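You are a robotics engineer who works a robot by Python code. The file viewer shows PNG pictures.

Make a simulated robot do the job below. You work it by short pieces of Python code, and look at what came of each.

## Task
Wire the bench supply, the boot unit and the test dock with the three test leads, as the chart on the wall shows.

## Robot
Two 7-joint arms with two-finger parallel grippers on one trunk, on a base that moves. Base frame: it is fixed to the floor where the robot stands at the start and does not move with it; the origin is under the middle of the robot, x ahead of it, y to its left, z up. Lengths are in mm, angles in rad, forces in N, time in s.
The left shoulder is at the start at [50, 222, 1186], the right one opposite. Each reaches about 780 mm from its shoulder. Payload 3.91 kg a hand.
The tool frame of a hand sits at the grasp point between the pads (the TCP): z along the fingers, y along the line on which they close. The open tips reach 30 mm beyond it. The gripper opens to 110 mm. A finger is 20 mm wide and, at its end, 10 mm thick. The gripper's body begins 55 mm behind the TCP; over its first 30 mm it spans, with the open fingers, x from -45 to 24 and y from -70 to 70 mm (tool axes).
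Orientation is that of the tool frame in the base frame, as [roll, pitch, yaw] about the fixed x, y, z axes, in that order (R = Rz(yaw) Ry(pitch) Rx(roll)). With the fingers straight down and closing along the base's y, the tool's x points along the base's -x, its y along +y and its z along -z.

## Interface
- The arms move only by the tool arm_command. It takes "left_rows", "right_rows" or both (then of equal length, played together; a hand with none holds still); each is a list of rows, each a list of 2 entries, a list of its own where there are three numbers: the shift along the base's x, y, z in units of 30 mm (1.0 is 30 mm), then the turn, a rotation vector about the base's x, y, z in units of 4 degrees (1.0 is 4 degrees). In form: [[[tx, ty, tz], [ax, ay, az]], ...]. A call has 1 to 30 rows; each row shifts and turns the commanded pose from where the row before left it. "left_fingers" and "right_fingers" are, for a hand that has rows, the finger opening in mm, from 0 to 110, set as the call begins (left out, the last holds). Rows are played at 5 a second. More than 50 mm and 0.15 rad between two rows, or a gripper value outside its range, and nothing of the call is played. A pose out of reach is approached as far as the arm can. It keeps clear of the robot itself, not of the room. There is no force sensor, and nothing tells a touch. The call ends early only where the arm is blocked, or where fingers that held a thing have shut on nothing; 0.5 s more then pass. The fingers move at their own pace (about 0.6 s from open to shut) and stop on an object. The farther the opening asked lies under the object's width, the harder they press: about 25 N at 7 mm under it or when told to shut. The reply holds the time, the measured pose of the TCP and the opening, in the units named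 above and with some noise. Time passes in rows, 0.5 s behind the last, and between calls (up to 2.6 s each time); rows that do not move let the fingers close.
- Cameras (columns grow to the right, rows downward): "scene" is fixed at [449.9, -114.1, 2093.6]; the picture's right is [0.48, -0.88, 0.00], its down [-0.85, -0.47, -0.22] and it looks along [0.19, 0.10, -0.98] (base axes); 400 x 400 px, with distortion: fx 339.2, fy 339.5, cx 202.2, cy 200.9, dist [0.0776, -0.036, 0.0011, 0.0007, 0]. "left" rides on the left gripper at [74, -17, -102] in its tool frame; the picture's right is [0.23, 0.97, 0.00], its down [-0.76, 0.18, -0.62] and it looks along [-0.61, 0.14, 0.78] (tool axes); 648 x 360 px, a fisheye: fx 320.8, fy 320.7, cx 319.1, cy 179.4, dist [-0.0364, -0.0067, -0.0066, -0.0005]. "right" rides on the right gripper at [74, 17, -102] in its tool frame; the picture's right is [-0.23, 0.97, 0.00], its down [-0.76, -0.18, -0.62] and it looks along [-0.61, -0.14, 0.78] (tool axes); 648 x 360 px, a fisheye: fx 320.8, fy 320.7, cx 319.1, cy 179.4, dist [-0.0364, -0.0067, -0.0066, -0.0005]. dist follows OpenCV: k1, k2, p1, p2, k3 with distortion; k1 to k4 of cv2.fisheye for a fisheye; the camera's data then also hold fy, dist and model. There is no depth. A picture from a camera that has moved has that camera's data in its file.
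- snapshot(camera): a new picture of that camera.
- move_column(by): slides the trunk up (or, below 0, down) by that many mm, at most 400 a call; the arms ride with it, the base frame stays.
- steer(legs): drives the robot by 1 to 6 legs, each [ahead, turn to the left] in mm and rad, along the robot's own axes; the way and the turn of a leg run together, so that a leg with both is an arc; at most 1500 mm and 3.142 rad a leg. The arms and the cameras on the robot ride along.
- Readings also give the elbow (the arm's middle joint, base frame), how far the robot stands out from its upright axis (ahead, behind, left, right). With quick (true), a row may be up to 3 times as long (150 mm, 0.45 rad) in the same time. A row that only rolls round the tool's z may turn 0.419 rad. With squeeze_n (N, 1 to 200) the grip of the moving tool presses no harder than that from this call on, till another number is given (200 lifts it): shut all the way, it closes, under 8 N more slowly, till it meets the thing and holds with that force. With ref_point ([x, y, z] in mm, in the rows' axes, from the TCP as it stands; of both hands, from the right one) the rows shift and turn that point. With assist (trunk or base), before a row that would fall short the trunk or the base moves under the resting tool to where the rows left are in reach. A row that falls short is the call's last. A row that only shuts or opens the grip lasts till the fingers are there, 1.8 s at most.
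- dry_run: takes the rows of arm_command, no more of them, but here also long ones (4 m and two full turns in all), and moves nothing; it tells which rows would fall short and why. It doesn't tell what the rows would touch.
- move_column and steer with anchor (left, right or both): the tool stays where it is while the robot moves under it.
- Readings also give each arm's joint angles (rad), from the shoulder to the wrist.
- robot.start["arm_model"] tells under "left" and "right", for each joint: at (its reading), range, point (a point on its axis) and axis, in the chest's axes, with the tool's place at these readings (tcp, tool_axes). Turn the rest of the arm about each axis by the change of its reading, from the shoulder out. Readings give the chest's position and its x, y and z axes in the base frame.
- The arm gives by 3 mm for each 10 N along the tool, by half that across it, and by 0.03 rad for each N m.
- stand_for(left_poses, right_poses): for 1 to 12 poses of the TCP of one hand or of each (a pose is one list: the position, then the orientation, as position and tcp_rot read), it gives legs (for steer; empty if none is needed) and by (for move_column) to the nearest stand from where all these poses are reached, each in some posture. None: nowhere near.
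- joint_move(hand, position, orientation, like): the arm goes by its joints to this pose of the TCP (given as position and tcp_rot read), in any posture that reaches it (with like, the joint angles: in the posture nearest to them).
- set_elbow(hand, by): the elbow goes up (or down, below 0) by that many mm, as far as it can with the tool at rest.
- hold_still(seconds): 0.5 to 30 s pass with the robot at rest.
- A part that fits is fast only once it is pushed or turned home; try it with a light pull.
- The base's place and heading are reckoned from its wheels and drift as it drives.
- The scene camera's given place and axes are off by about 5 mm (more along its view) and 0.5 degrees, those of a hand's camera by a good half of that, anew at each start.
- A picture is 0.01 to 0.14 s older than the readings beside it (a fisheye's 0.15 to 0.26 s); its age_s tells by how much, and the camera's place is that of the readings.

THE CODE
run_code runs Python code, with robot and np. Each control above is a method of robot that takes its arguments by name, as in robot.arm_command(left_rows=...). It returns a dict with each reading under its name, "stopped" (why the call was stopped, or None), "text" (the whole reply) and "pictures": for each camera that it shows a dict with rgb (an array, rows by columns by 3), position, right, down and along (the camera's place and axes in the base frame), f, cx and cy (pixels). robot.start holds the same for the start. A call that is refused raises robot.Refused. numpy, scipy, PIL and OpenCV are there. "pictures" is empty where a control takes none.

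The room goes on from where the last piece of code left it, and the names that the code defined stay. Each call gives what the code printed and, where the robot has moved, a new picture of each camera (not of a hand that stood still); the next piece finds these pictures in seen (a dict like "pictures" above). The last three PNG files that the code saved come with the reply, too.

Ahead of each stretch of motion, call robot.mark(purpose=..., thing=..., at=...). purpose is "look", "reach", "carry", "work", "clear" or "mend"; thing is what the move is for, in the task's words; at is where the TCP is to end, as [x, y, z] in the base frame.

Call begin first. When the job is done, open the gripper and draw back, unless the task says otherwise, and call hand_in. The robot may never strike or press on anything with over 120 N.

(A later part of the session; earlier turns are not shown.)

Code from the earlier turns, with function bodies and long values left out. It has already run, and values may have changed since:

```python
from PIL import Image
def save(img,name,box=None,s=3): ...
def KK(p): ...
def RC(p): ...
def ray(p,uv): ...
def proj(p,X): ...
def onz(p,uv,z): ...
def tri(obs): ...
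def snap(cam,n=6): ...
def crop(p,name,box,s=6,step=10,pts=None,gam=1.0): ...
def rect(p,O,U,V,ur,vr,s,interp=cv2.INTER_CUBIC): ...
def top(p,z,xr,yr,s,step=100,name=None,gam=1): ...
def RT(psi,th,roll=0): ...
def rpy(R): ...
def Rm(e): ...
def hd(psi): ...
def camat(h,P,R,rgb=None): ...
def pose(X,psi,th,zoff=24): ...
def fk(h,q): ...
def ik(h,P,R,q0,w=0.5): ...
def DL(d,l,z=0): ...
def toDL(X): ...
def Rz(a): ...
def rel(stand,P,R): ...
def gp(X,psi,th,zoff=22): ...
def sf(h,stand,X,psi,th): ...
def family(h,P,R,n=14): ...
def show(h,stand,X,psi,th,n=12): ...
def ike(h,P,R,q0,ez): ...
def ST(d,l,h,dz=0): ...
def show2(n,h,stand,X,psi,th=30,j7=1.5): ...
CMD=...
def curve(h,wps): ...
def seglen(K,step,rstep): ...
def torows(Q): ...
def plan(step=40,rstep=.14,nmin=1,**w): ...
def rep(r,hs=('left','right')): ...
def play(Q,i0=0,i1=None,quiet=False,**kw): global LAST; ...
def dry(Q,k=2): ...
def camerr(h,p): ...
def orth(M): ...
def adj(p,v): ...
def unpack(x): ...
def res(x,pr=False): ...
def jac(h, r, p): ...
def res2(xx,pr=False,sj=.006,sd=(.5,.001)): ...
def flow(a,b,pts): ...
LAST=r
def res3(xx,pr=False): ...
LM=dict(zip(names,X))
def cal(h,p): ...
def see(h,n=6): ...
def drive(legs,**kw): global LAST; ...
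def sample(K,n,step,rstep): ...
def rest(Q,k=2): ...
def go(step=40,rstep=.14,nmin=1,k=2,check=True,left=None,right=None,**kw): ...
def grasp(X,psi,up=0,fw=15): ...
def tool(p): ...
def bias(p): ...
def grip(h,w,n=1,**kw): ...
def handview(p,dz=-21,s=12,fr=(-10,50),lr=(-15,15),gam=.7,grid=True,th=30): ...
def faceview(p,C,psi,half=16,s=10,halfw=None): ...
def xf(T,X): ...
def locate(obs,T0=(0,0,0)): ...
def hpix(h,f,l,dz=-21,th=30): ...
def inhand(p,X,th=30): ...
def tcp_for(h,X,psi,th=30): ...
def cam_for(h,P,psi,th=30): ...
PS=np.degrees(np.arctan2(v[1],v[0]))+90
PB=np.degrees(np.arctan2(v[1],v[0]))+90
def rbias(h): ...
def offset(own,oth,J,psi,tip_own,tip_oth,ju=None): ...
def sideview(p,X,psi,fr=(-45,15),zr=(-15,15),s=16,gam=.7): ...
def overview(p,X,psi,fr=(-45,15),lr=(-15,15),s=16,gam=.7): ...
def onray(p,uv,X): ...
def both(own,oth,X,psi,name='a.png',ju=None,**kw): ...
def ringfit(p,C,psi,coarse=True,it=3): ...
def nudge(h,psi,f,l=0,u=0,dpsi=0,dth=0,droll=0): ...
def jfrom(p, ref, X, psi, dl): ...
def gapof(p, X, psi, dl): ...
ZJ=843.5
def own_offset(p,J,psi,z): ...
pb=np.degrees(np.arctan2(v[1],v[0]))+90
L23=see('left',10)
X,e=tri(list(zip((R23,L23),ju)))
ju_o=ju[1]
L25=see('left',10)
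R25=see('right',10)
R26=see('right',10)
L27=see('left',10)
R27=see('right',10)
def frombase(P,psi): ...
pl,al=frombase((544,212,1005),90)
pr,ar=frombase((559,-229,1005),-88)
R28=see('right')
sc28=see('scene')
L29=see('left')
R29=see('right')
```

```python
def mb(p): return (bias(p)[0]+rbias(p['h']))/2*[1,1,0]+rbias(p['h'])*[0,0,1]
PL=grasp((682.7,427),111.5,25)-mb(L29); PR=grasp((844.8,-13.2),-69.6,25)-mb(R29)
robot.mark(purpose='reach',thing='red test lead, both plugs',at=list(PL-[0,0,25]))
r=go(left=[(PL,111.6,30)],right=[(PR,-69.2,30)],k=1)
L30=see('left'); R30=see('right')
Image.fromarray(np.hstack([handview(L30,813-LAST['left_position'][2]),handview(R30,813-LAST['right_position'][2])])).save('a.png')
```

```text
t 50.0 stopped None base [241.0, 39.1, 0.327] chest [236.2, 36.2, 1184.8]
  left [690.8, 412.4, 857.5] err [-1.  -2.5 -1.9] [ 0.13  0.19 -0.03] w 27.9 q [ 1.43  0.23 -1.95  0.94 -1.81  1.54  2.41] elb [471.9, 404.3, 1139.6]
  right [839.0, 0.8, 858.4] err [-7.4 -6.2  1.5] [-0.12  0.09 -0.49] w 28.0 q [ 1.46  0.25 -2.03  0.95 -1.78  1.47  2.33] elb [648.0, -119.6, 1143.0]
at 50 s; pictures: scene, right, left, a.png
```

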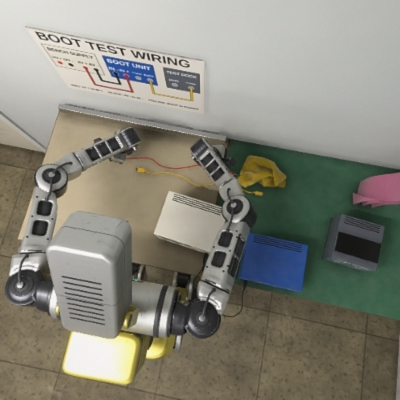

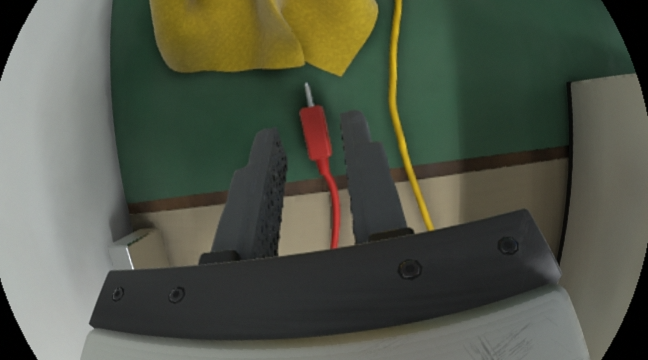

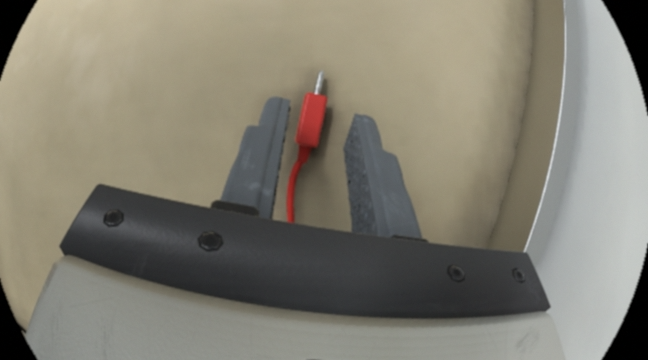

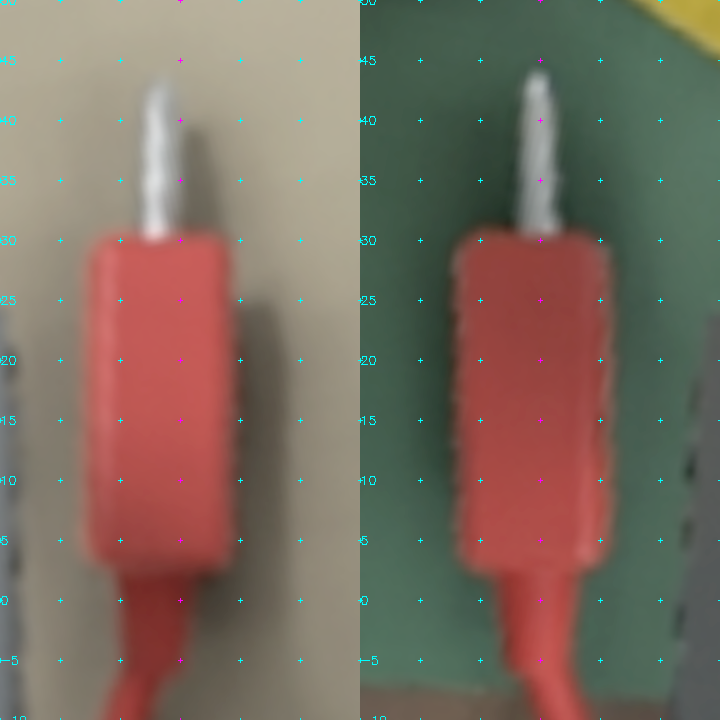

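```python
def down(h,f,l,z,dpsi=0):
    a=CMD[h]['a']; P=CMD[h]['P']+Rz(a[0])@[f,l,z-LAST[h+'_position'][2]]; return (P,a[0]+dpsi,a[1])
def grip2(wl,wr,**kw):
    return play({h:np.array([np.r_[CMD[h]['P'],CMD[h]['a']]]*2) for h in CMD},left_fingers=wl,right_fingers=wr,**kw)
r=go(left=[down('left',1,1.6,832.0)],right=[down('right',1.2,.5,832.6)],step=14,k=0)
r=grip2(0,0)
L31=see('left'); R31=see('right')
Image.fromarray(np.hstack([handview(L31),handview(R31)])).save('a.png')
```

```text
t 51.1 stopped None base [241.0, 39.1, 0.327] chest [235.9, 36.0, 1184.8]
  left [685.9, 414.4, 832.6] err [-4.  -0.8 -1.3] [ 0.13  0.19 -0.03] w 27.6 q [ 1.38  0.21 -1.96  0.89 -1.83  1.5   2.4 ] elb [474.0, 397.6, 1121.3]
  right [840.4, -1.5, 833.0] err [-6.9 -7.6  1.9] [-0.12  0.09 -0.49] w 28.0 q [ 1.41  0.22 -2.03  0.87 -1.79  1.42  2.31] elb [647.2, -109.6, 1127.6]
t 51.6 stopped None base [241.1, 39.1, 0.327] chest [236.2, 36.1, 1184.8]
  left [686.1, 414.2, 832.8] err [-3.8 -1.  -1.1] [ 0.13  0.19 -0.03] w 10.7 q [ 1.38  0.21 -1.96  0.89 -1.83  1.5   2.41] elb [474.0, 397.6, 1121.3]
  right [840.4, -1.3, 833.2] err [-6.9 -7.4  2.1] [-0.1   0.05 -0.46] w 11.0 q [ 1.41  0.22 -2.04  0.87 -1.79  1.42  2.31] elb [645.7, -109.0, 1127.7]
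at 52 s; pictures: scene, right, left, a.png
```

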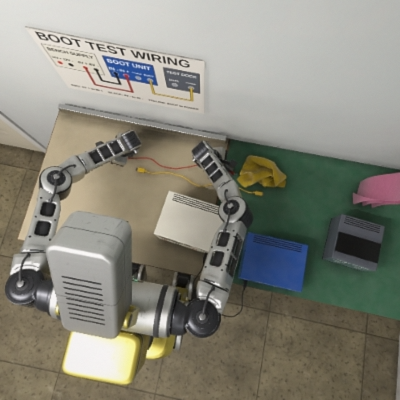

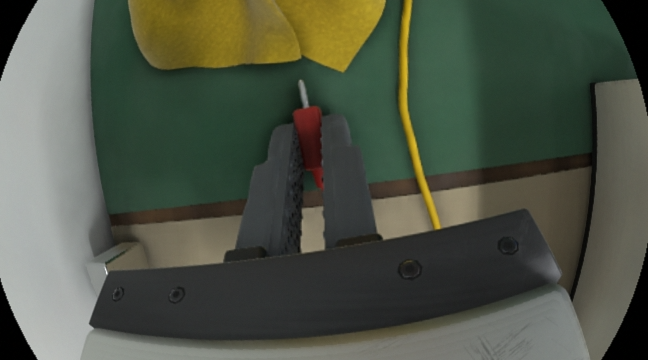

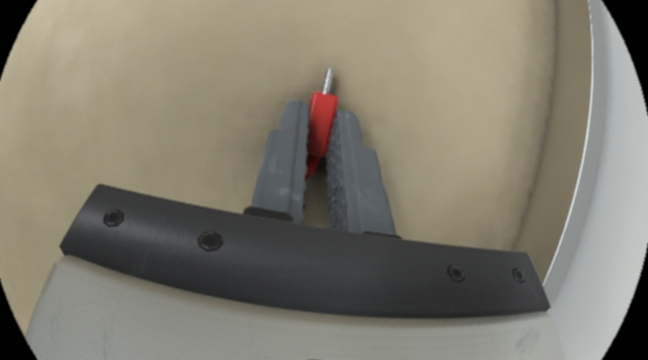

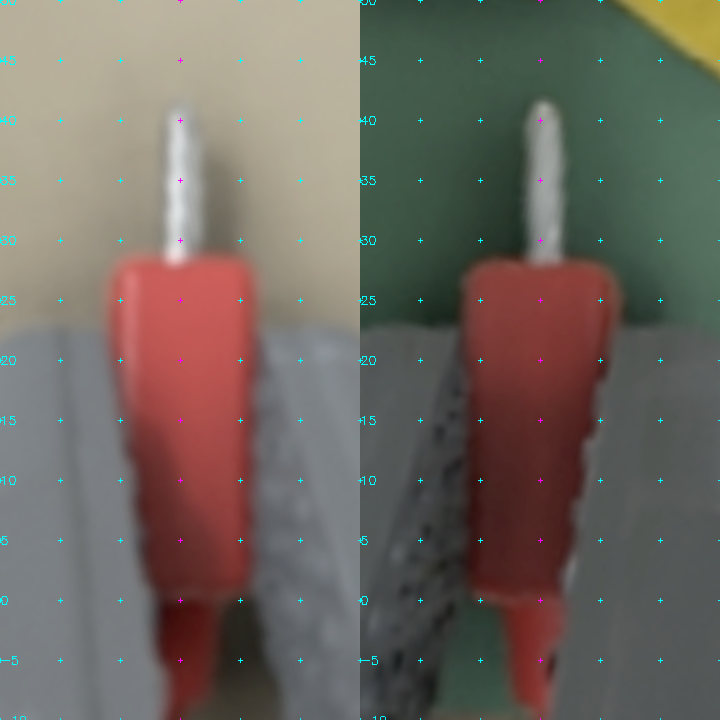

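```python
pl,al=frombase((450,130,1110),25); pr,ar=frombase((450,-160,1110),25)
robot.mark(purpose='carry',thing='red test lead to 4V+ and IN+',at=[466,-45,868])
r=go(left=[(CMD['left']['P']+[2,-8,50],108,30),(CMD['left']['P']+[0,-45,190],80,30),(pl,al,30)],right=[(CMD['right']['P']+[-4,8,50],-65,30),(CMD['right']['P']+[-35,35,190],-25,30),(pr,ar,30)],k=0)
L32=see('left'); R32=see('right'); sc32=see('scene')
```

```text
t 55.5 stopped None base [241.1, 39.1, 0.327] chest [236.3, 36.1, 1184.8]
  left [621.7, 305.3, 1109.3] err [-3.8 -1.5 -0.7] [ 0.04 -0.23 -0.15] w 10.7 q [ 1.99  0.58 -1.73  1.99 -1.74  1.63  1.81] elb [388.0, 476.8, 1287.6]
  right [712.3, 24.8, 1111.3] err [-6.3 -7.3  1.3] [ 0.   -0.19 -0.21] w 11.0 q [ 2.04  0.96 -1.79  2.11 -1.61  1.19  0.76] elb [593.4, -323.7, 1265.7]
at 56 s; pictures: scene, right, left
```

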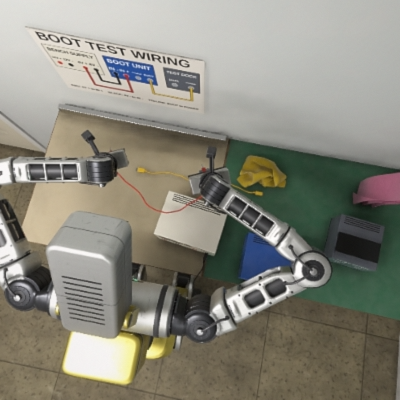

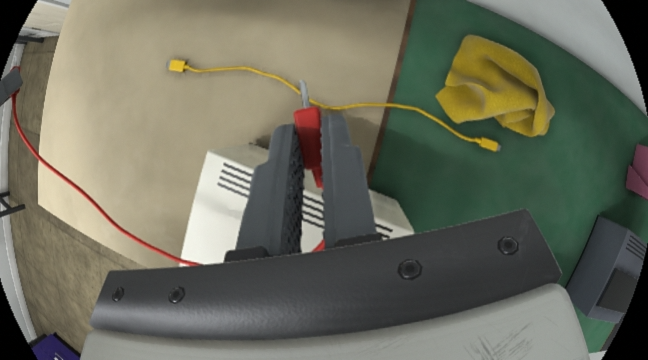

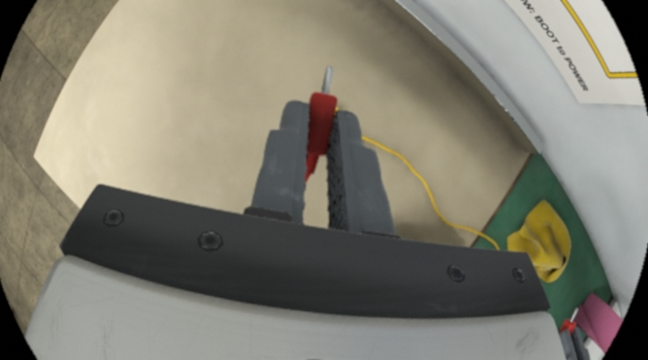

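```python
r=drive([[-185,0],[-45,-0.47]])
L33=see('left'); R33=see('right')
Image.fromarray(np.vstack([crop(p,None,(100,0,640,200),3,step=20,pts=[proj(p,v) for v in LM.values()]) for p in(L33,R33)])).save('a.png')
```

```text
t 58.7 stopped None base [24.8, -26.6, -0.148] chest [19.4, -26.9, 1184.8]
  left [484.6, 34.4, 1109.3] err [-4.5 -1.2 -0.7] [-0.12 -0.06 -0.15] w 10.7 q [ 1.99  0.58 -1.73  1.99 -1.73  1.63  1.81] elb [360.6, 294.2, 1285.0]
  right [437.7, -255.4, 1111.3] err [-8.6 -4.2  1.3] [-0.1  -0.11 -0.21] w 11.0 q [ 2.04  0.96 -1.79  2.11 -1.61  1.19  0.76] elb [171.9, -509.4, 1265.1]
at 59 s; pictures: scene, right, left, a.png
```

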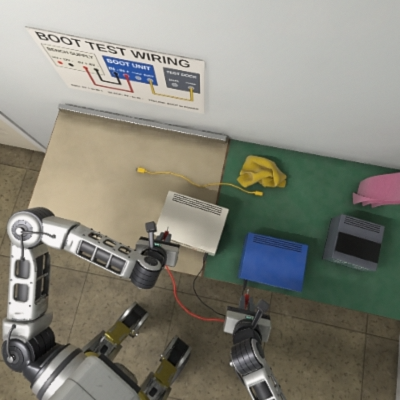

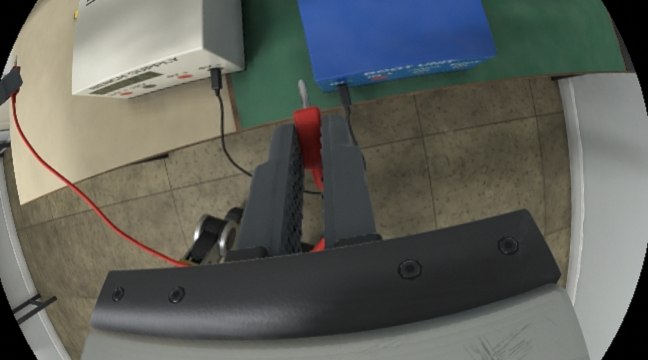

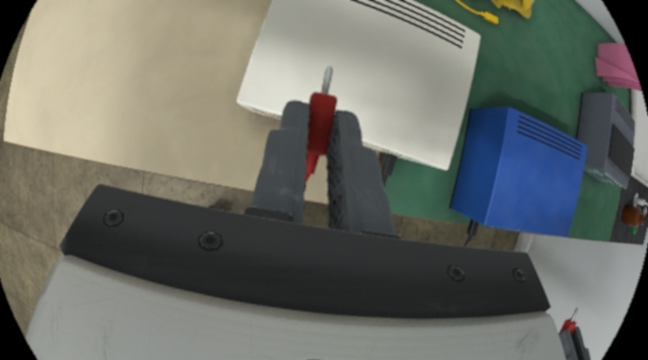

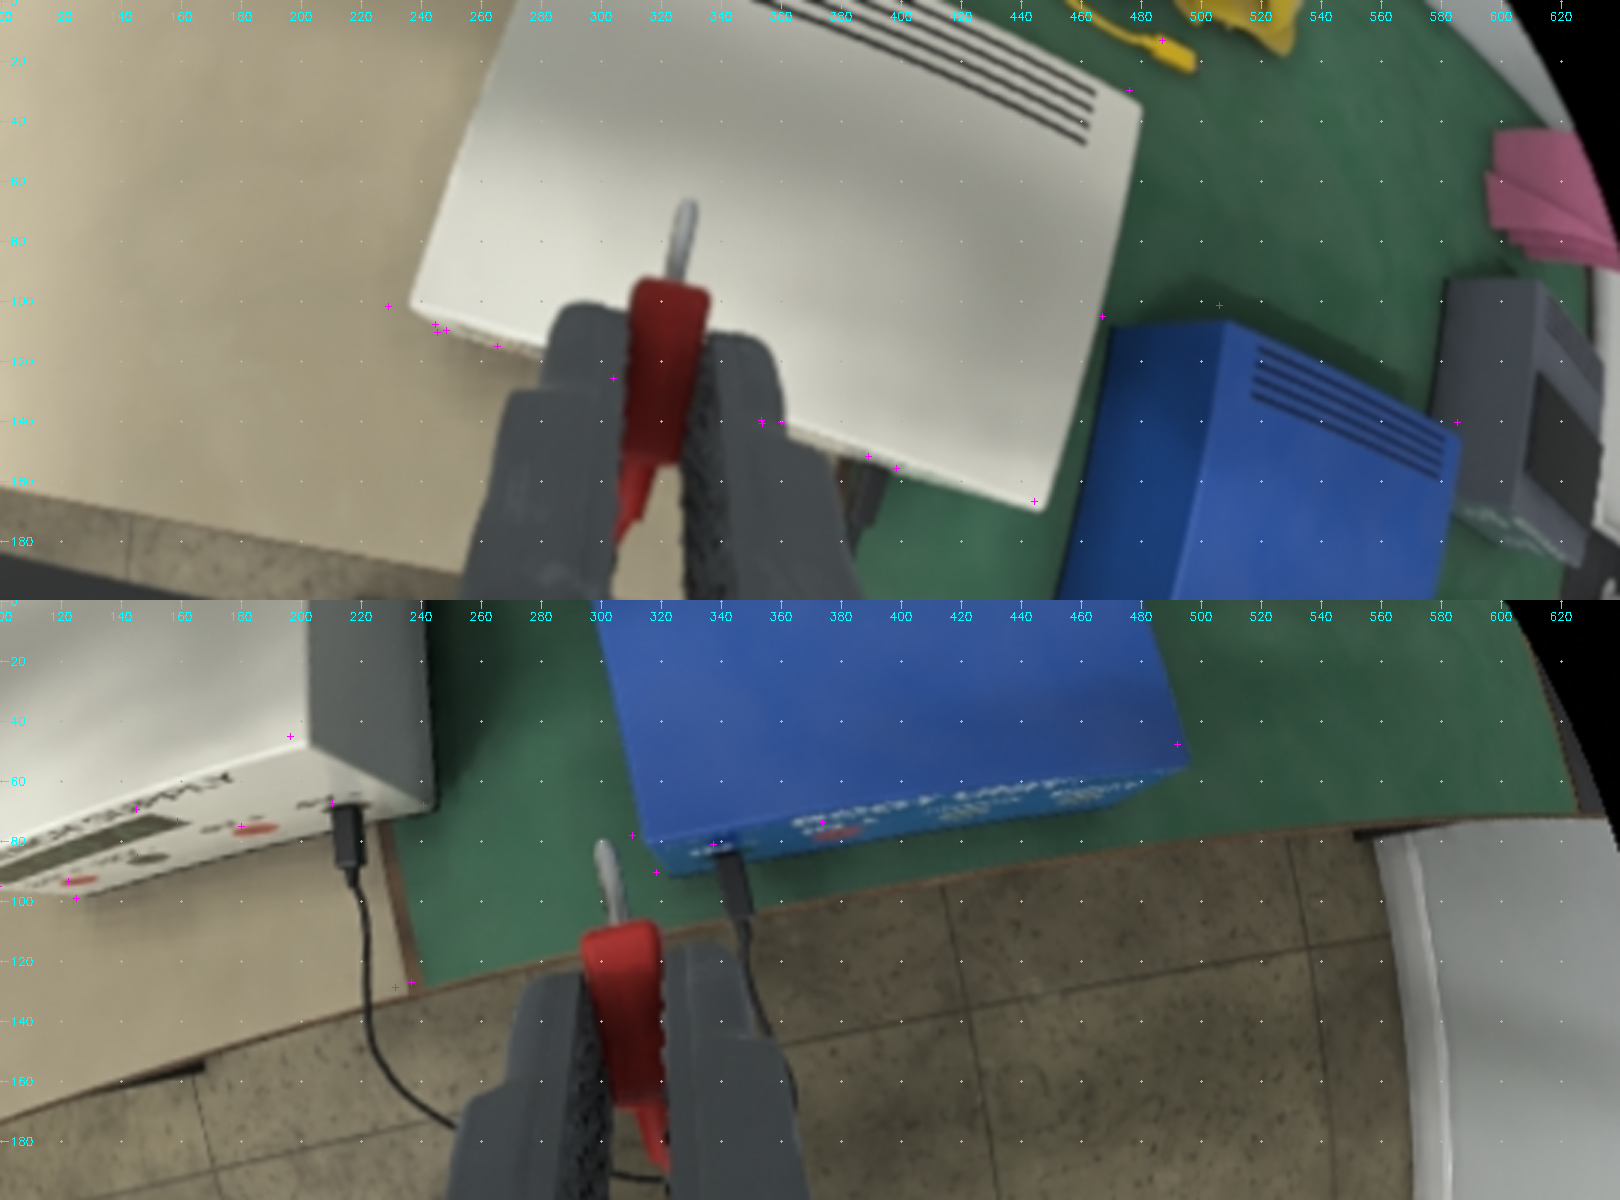

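```python
obs=[(R33,n,ringfit(R33,onz(R33,uv,846),a)[0]) for n,uv,a in(('12V+',(126,93),11),('12V-',(149,85.7),11),('4V+',(184.5,76),11),('IN+',(378.5,77.5),17))]
T=locate(obs)
J1=xf(T,LM['4V+']); J2=xf(T,LM['IN+']); J1[2]=J2[2]=843.3; ps,pb=PS+T[2],PB+T[2]
TIP={'left':np.array([42.7,-.2,-24.6]),'right':np.array([42.7,-.2,-25.2])}
PL=tcp_for('left',J1-6*hd(ps),ps); PR=tcp_for('right',J2-14*hd(pb),pb)
print(proj(cam_for('right',PR,pb),[J1,J1-20*hd(ps)]))
PL-=mb(L33); PR-=mb(R33)
robot.mark(purpose='carry',thing='red test lead to 4V+ and IN+',at=list(PL))
r=go(left=[(PL-22*hd(ps)+[0,25,120],ps+2,30),(PL-14*hd(ps)+[0,0,20],ps,30),(PL,ps+.2,30)],right=[(PR-18*hd(pb)+[0,15,120],pb,30),(PR-10*hd(pb)+[0,0,20],pb,30),(PR,pb+.3,30)])
L34=see('left',10); R34=see('right',10)
def jackX(own,oth,J,psi):
    ju=[ringfit(p,J,psi)[0] for p in(own,oth)]; X,e=tri(list(zip((own,oth),ju))); print('jack',X,e.round(1),'in hand',inhand(own,X)); v=Rz(-psi)@(X-oth['position']); print('side slope',v[2]/v[1]); return X,ju
X,ju=jackX(L34,R34,J1,ps); both(L34,R34,X,ps,s=20,ju=ju);
```

```text
T [-2.336 -7.253 -0.581] res [-0.2  0.2  0.  -0.2 -0.6 -0.2  0.6  0.1 -0.2]
[[ 19.084  88.321]
 [ 18.357 109.577]]
t 61.2 stopped None base [24.7, -26.5, -0.148] chest [19.5, -26.7, 1184.6]
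  left [467.4, -45.8, 869.0] err [-4.3  0.5  0.4] [-0.01 -0.08 -0.01] w 10.7 q [ 1.52  0.24 -2.04  1.79 -2.23  1.35  2.11] elb [398.8, 193.5, 1161.8]
  right [467.6, -314.2, 868.3] err [-9.  -4.9  1.1] [-0.12 -0.06 -0.11] w 10.9 q [ 1.51  0.96 -2.01  1.86 -2.16  0.69  0.77] elb [186.9, -513.2, 1161.2]
jack [518.105 -37.228 844.331] [ 0. -0.  0.  0.] in hand [ 50.981  -1.98  -23.907]
side slope -0.5237770593874788
at 61 s; pictures: scene, right, left, a.png
```

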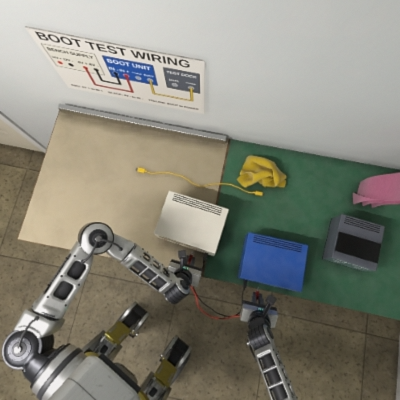

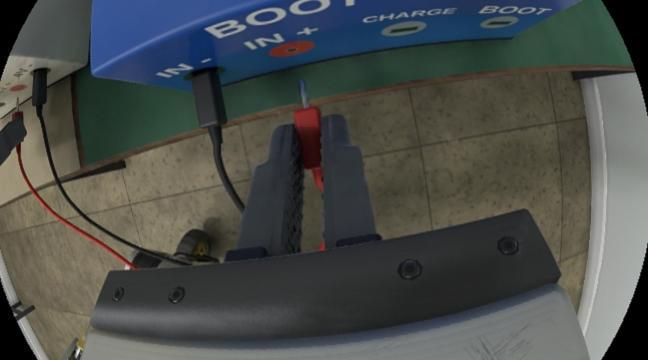

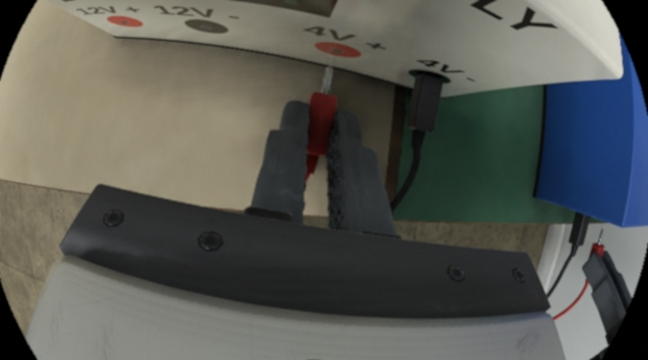

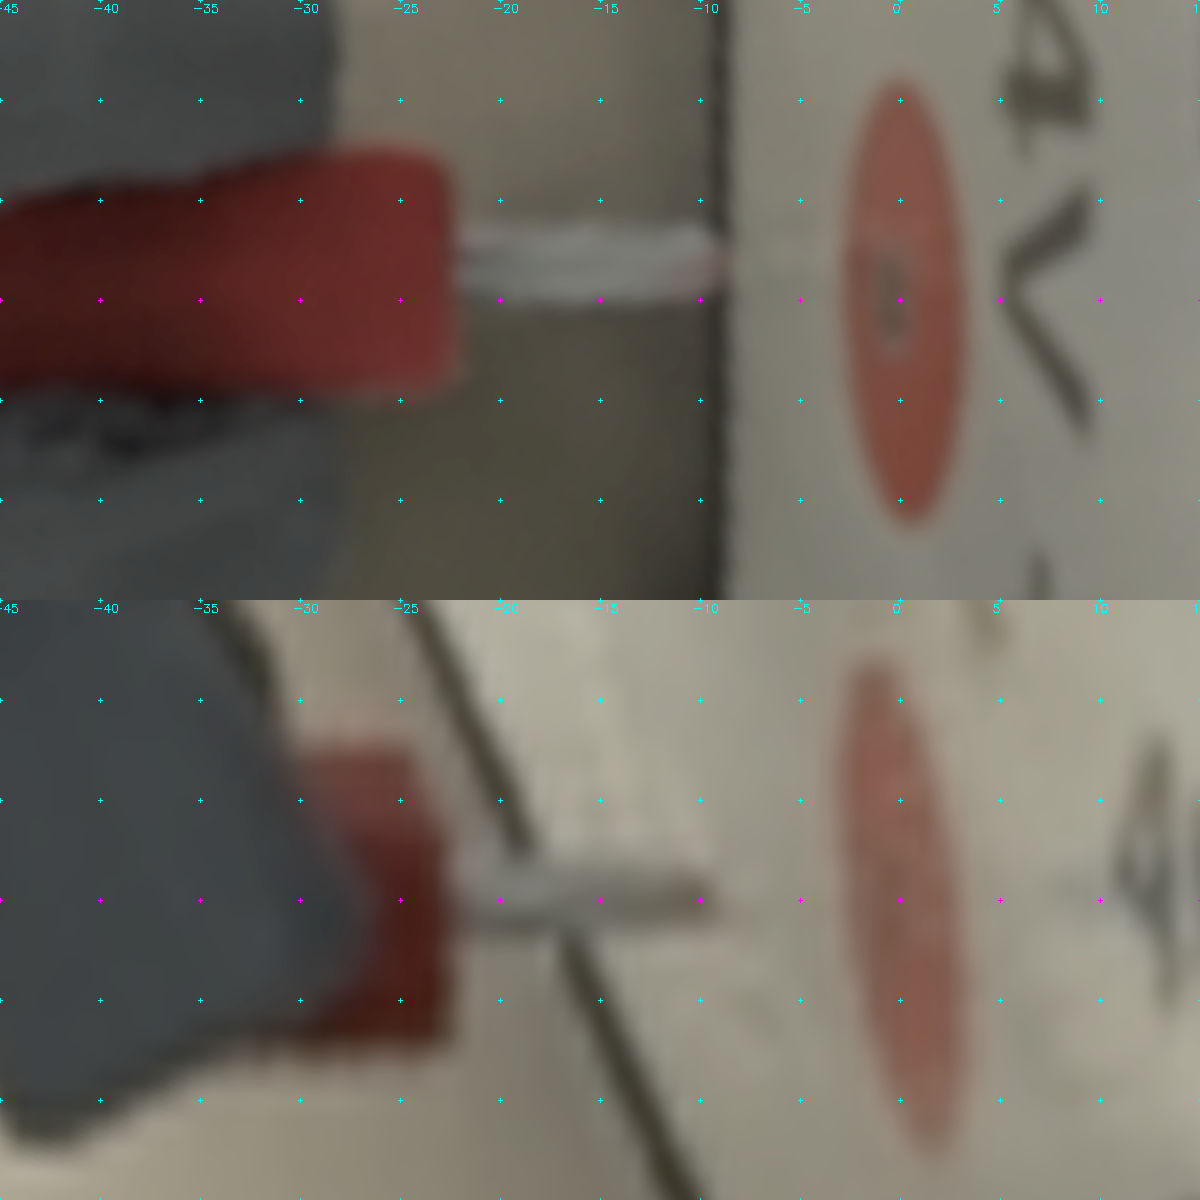

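```python
w=nudge('left',ps,6.5,-1.8,.95)
robot.mark(purpose='work',thing='red test lead into 4V+',at=list(w[0]+16*hd(ps)))
r=go(left=[w],nmin=2,k=1)
L35=see('left',10); R35=see('right',10)
X,ju=jackX(L35,R35,X,ps); both(L35,R35,X,ps,s=20,ju=ju);
```

```text
t 62.0 stopped None base [24.7, -26.5, -0.148] chest [19.5, -26.7, 1184.6]
  left [473.2, -47.4, 869.6] err [-5.2 -0.6  0. ] [ 0.09 -0.06  0.05] w 10.6 q [ 1.52  0.24 -2.03  1.77 -2.22  1.34  2.09] elb [397.7, 194.0, 1162.8]
  right [467.6, -314.3, 868.5] err [-9.  -5.   1.3] [-0.12 -0.06 -0.11] w 10.9 q [ 1.51  0.96 -2.01  1.86 -2.16  0.69  0.77] elb [186.9, -513.2, 1161.2]
jack [517.876 -36.829 843.889] [ 0.1 -0.2  0.1  0.3] in hand [ 46.713   0.486 -25.576]
side slope -0.5247079352817939
at 62 s; pictures: scene, left, a.png
```

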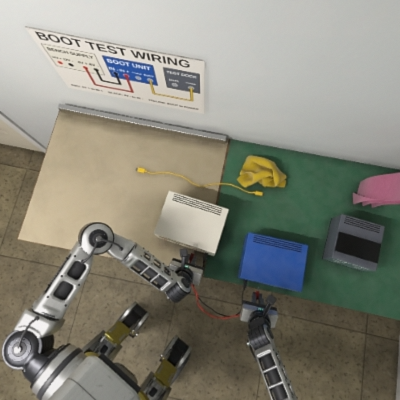

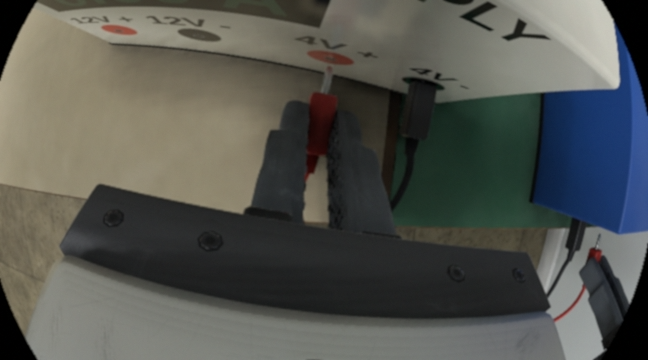

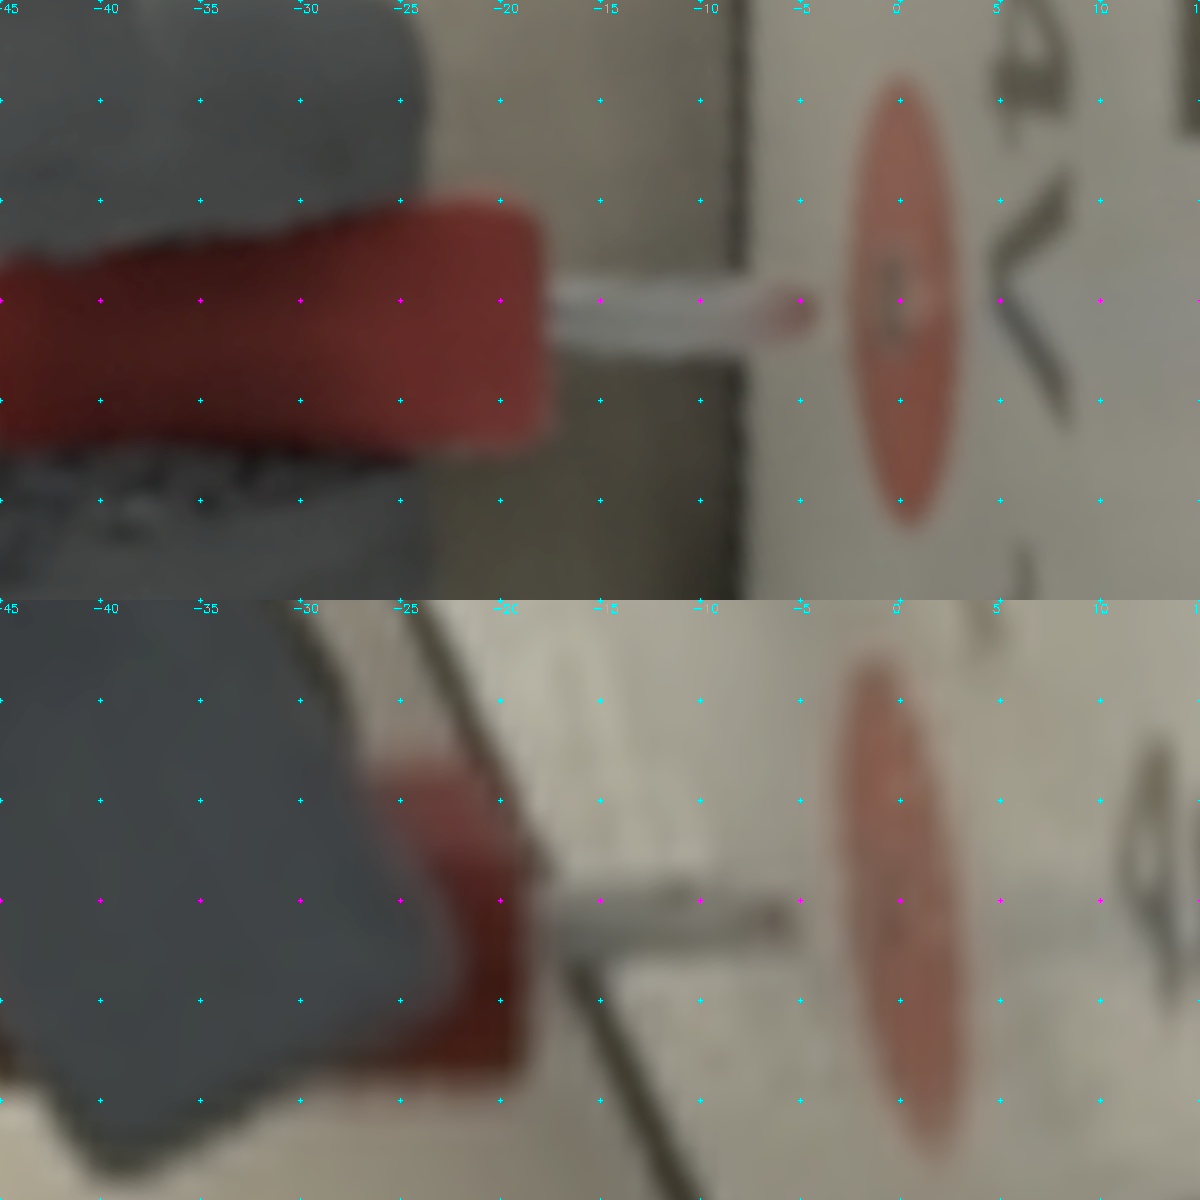

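```python
r=go(left=[nudge('left',ps,2,.6,.7),nudge('left',ps,11,.6,.7)],step=4,k=1)
L36=see('left',10); R36=see('right',10); ju_o=ju[1]
for p in(L35,L36): print(gapof(p,X,ps,64.4))
both(L36,R36,X,ps,s=20,ju=[jfrom(L36,None,X,ps,64.4),ju_o]);
```

```text
t 63.3 stopped None base [24.7, -26.5, -0.148] chest [19.3, -26.7, 1184.6]
  left [484.1, -43.2, 869.5] err [-5.   0.9 -0.8] [0.   0.39 0.22] w 10.6 q [ 1.53  0.25 -2.03  1.74 -2.21  1.32  2.05] elb [399.5, 196.7, 1164.4]
  right [467.5, -314.2, 868.6] err [-9.1 -4.9  1.4] [-0.12 -0.06 -0.11] w 10.9 q [ 1.51  0.96 -2.01  1.86 -2.16  0.69  0.77] elb [186.9, -513.2, 1161.2]
[ 46.682   0.385 -24.6  ]
[ 35.66   -0.336 -24.639]
at 63 s; pictures: scene, left, a.png
```

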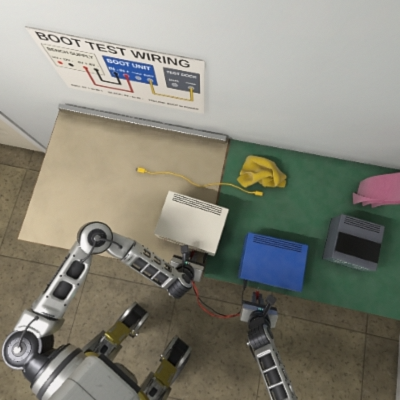

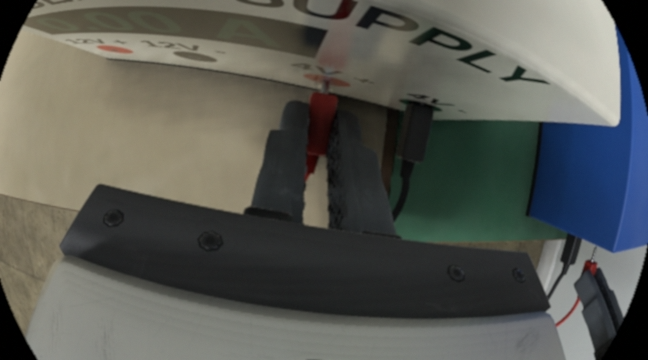

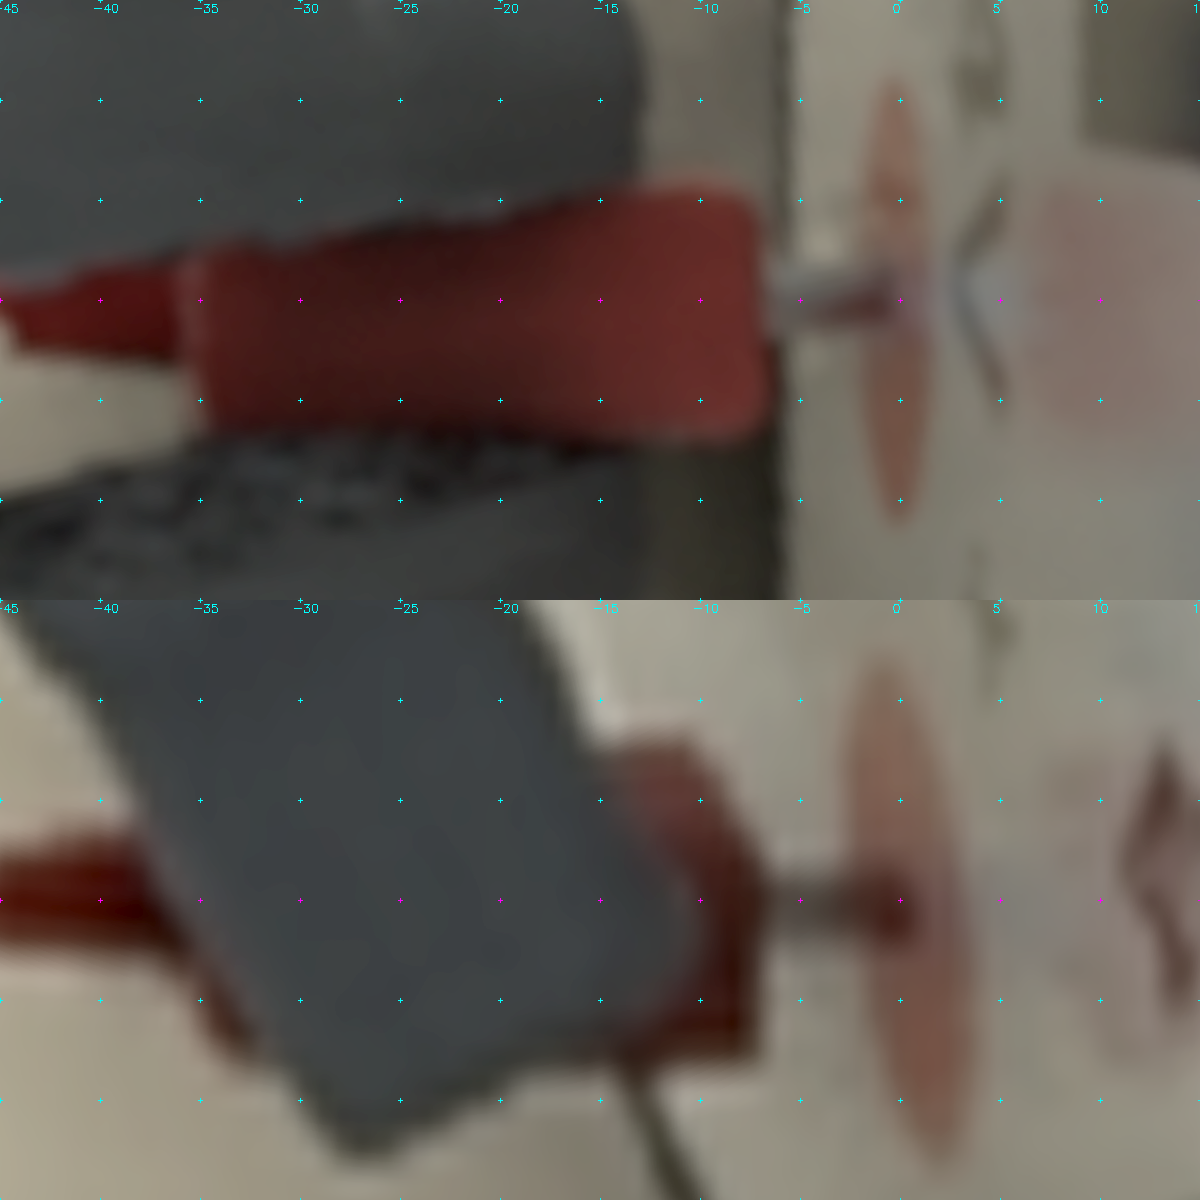

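```python
r=go(left=[nudge('left',ps,13.5,0,0)],step=4,k=1)
L37=see('left',10); R37=see('right',10)
print(gapof(L37,X,ps,64.4))
both(L37,R37,X,ps,s=20,ju=[jfrom(L37,None,X,ps,64.4),ju_o]);
```

```text
t 64.6 stopped None base [24.6, -26.6, -0.148] chest [18.1, -27.8, 1184.1]
  left [490.7, -42.9, 870.2] err [-11.7  -1.3  -0.1] [-0.09  1.13 -0.04] w 10.7 q [ 1.53  0.26 -2.02  1.71 -2.19  1.31  2.01] elb [398.2, 197.9, 1161.6]
  right [467.7, -313.1, 869.3] err [-8.9 -3.8  2.1] [-0.   -0.09 -0.23] w 10.9 q [ 1.51  0.96 -2.01  1.86 -2.16  0.69  0.77] elb [186.9, -513.2, 1161.2]
[ 28.991  -0.279 -24.867]
at 65 s; pictures: scene, left, a.png
```

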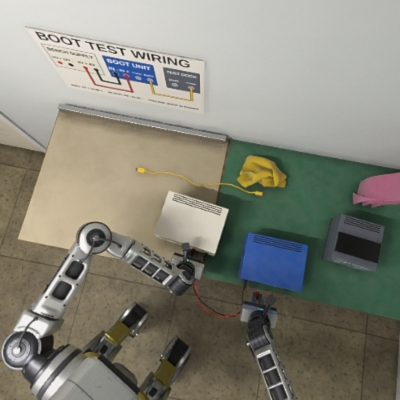

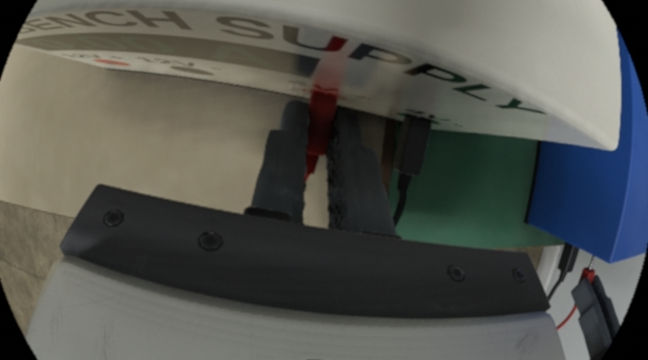

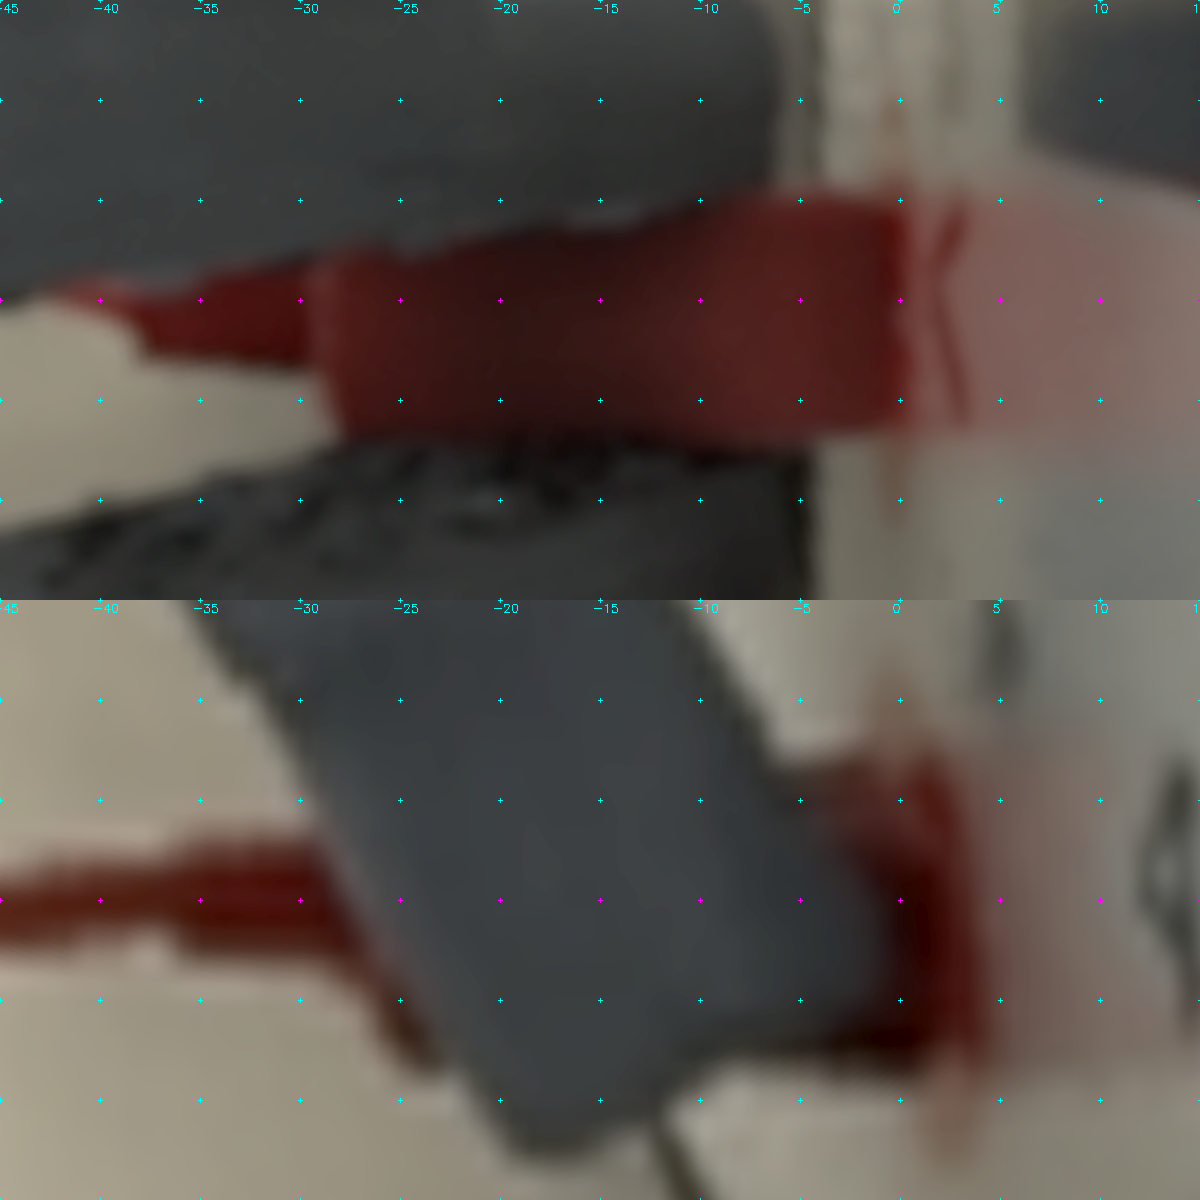

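```python
r=go(left=[nudge('left',ps,1.3,0,0)],step=3,k=0)
L38=see('left',10)
r=go(left=[nudge('left',ps,-10.3,0,0)],step=4,k=1)
L39=see('left',10); R39=see('right',10)
for p in(L37,L38,L39): print(gapof(p,X,ps,64.4))
both(L39,R39,X,ps,s=20,ju=[jfrom(L39,None,X,ps,64.4),ju_o]);
```

```text
t 64.9 stopped None base [24.6, -26.5, -0.148] chest [18.0, -27.7, 1184.1]
  left [490.8, -42.9, 870.3] err [-12.8  -1.5   0. ] [-0.01  1.26 -0.1 ] w 10.7 q [ 1.53  0.26 -2.02  1.71 -2.19  1.3   2.01] elb [398.2, 197.9, 1161.6]
  right [467.6, -313.0, 869.4] err [-9.  -3.7  2.2] [-0.   -0.09 -0.23] w 10.9 q [ 1.51  0.96 -2.01  1.86 -2.16  0.69  0.77] elb [186.9, -513.2, 1161.2]
t 66.0 stopped None base [24.8, -26.5, -0.148] chest [20.2, -27.0, 1184.1]
  left [490.4, -43.0, 869.7] err [-3.1  0.3 -0.6] [0.1  0.17 0.19] w 10.6 q [ 1.54  0.24 -2.04  1.72 -2.2   1.3   2.04] elb [399.5, 196.1, 1167.4]
  right [468.2, -314.1, 868.8] err [-8.4 -4.8  1.6] [-0.1   0.06 -0.26] w 10.9 q [ 1.53  0.95 -2.04  1.86 -2.16  0.68  0.78] elb [187.7, -511.6, 1166.3]
[ 28.991  -0.279 -24.867]
[ 28.946  -0.283 -24.892]
[ 28.866  -0.241 -24.657]
at 66 s; pictures: scene, a.png
```

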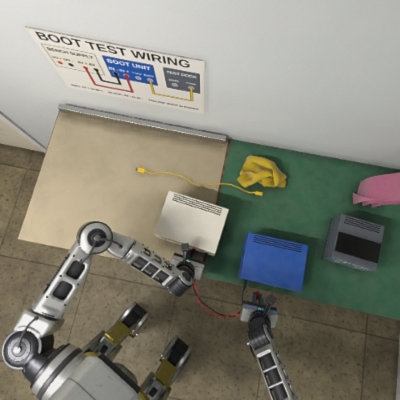

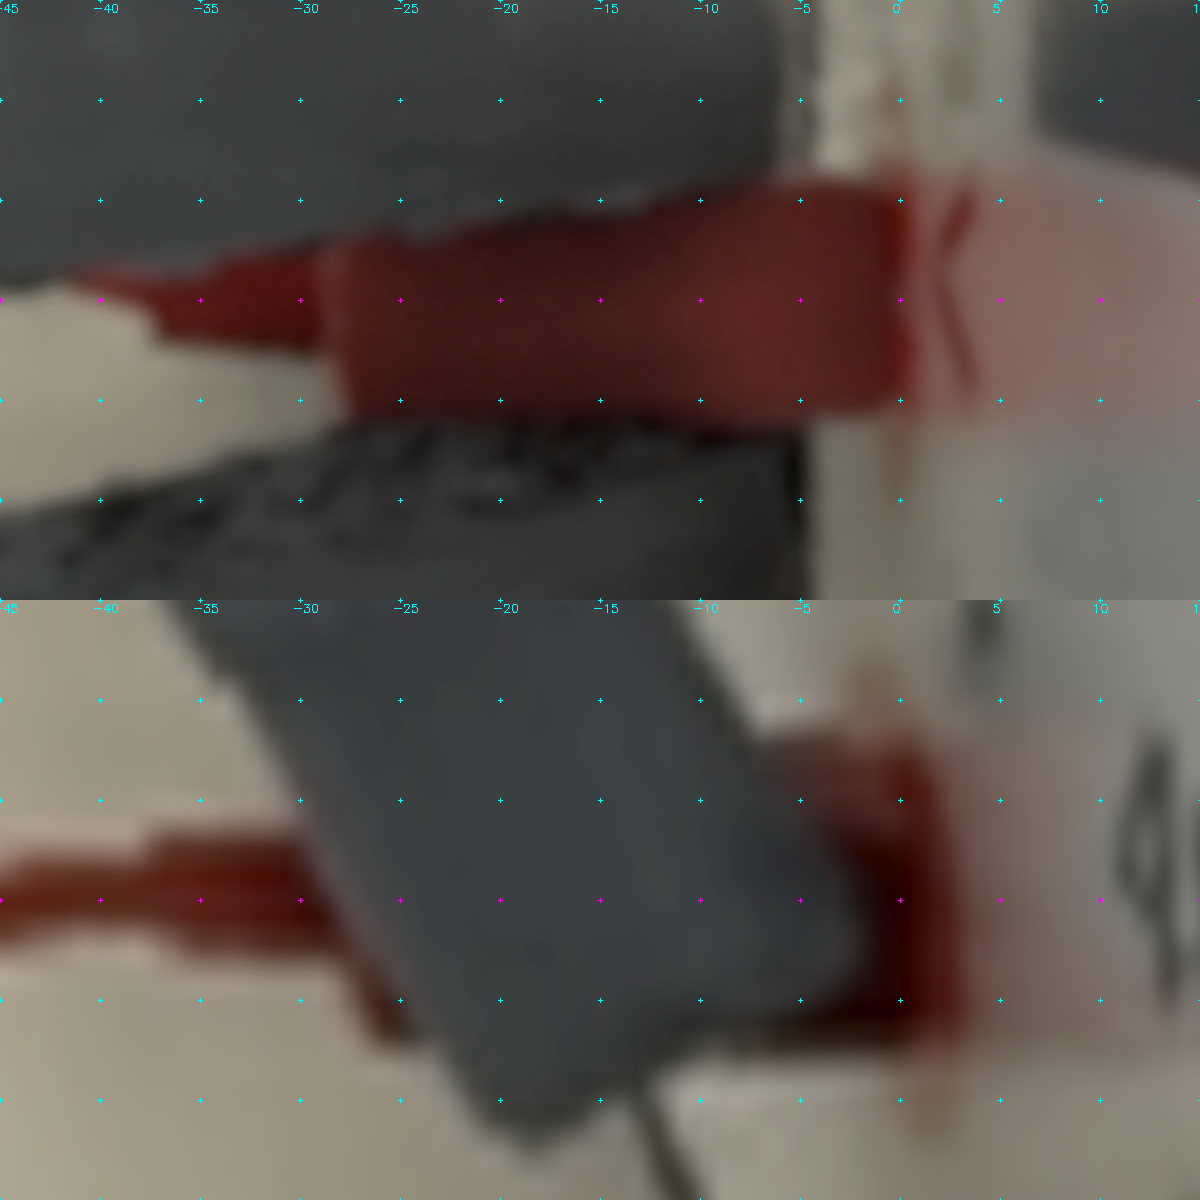

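```python
J2b=onz(R39,(292,49),ZJ); pts=np.array([onz(R39,ringfit(R39,J2b+l*hd(pb-90),pb)[0],ZJ) for l in(0,54.8,108.7)]); print(np.linalg.norm(np.diff(pts,axis=0),axis=1)); v=pts[2]-pts[0]; pb=np.degrees(np.arctan2(v[1],v[0]))+90; print(pb,bias(R39))
J2,d=own_offset(R39,J2b,pb,ZJ); print(J2,d)
PL=CMD['left']['P']-112*hd(ps)+[0,-40,17]
print(proj(cam_for('left',PL,ps),J2))
robot.mark(purpose='clear',thing='red test lead in 4V+',at=list(PL))
r=grip('left',28,quiet=True)
w=nudge('right',pb,d[0]-4,d[1],868.3-LAST['right_position'][2],pb+.2-CMD['right']['a'][0])
robot.mark(purpose='carry',thing='red test lead to IN+',at=list(w[0]))
r=go(left=[(CMD['left']['P']-22*hd(ps)+[0,0,17],ps,30),(PL,ps,30)],right=[w],step=30)
L40=see('left',10); R40=see('right',10)
X,ju=jackX(R40,L40,J2,pb); both(R40,L40,X,pb,s=20,ju=ju);
```

```text
[54.476 53.461]
16.15224268393436 (array([-9.035, -6.133,  1.769]), array([ 0.066, -0.035, -0.264]))
[ 522.968 -297.168  843.5  ] [15.592  1.879 -0.308]
[585.498  91.477]
t 68.6 stopped None base [24.7, -26.5, -0.148] chest [18.8, -27.0, 1184.9]
  left [379.6, -103.5, 887.8] err [-3.9  0.9  0.5] [ 0.03 -0.02 -0.01] w 28.0 q [ 1.51  0.   -1.97  1.86 -2.16  1.55  2.32] elb [395.4, 122.9, 1157.7]
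  right [478.2, -308.1, 867.7] err [-8.9 -4.3  1.2] [-0.05 -0.1  -0.01] w 10.9 q [ 1.52  0.91 -2.02  1.82 -2.15  0.68  0.79] elb [197.0, -506.1, 1163.3]
jack [ 523.77  -296.268  842.644] [-0.1 -0.3 -0.2  0.5] in hand [ 46.946  -0.936 -25.915]
side slope 0.6938140708773098
at 69 s; pictures: scene, right, left, a.png
```

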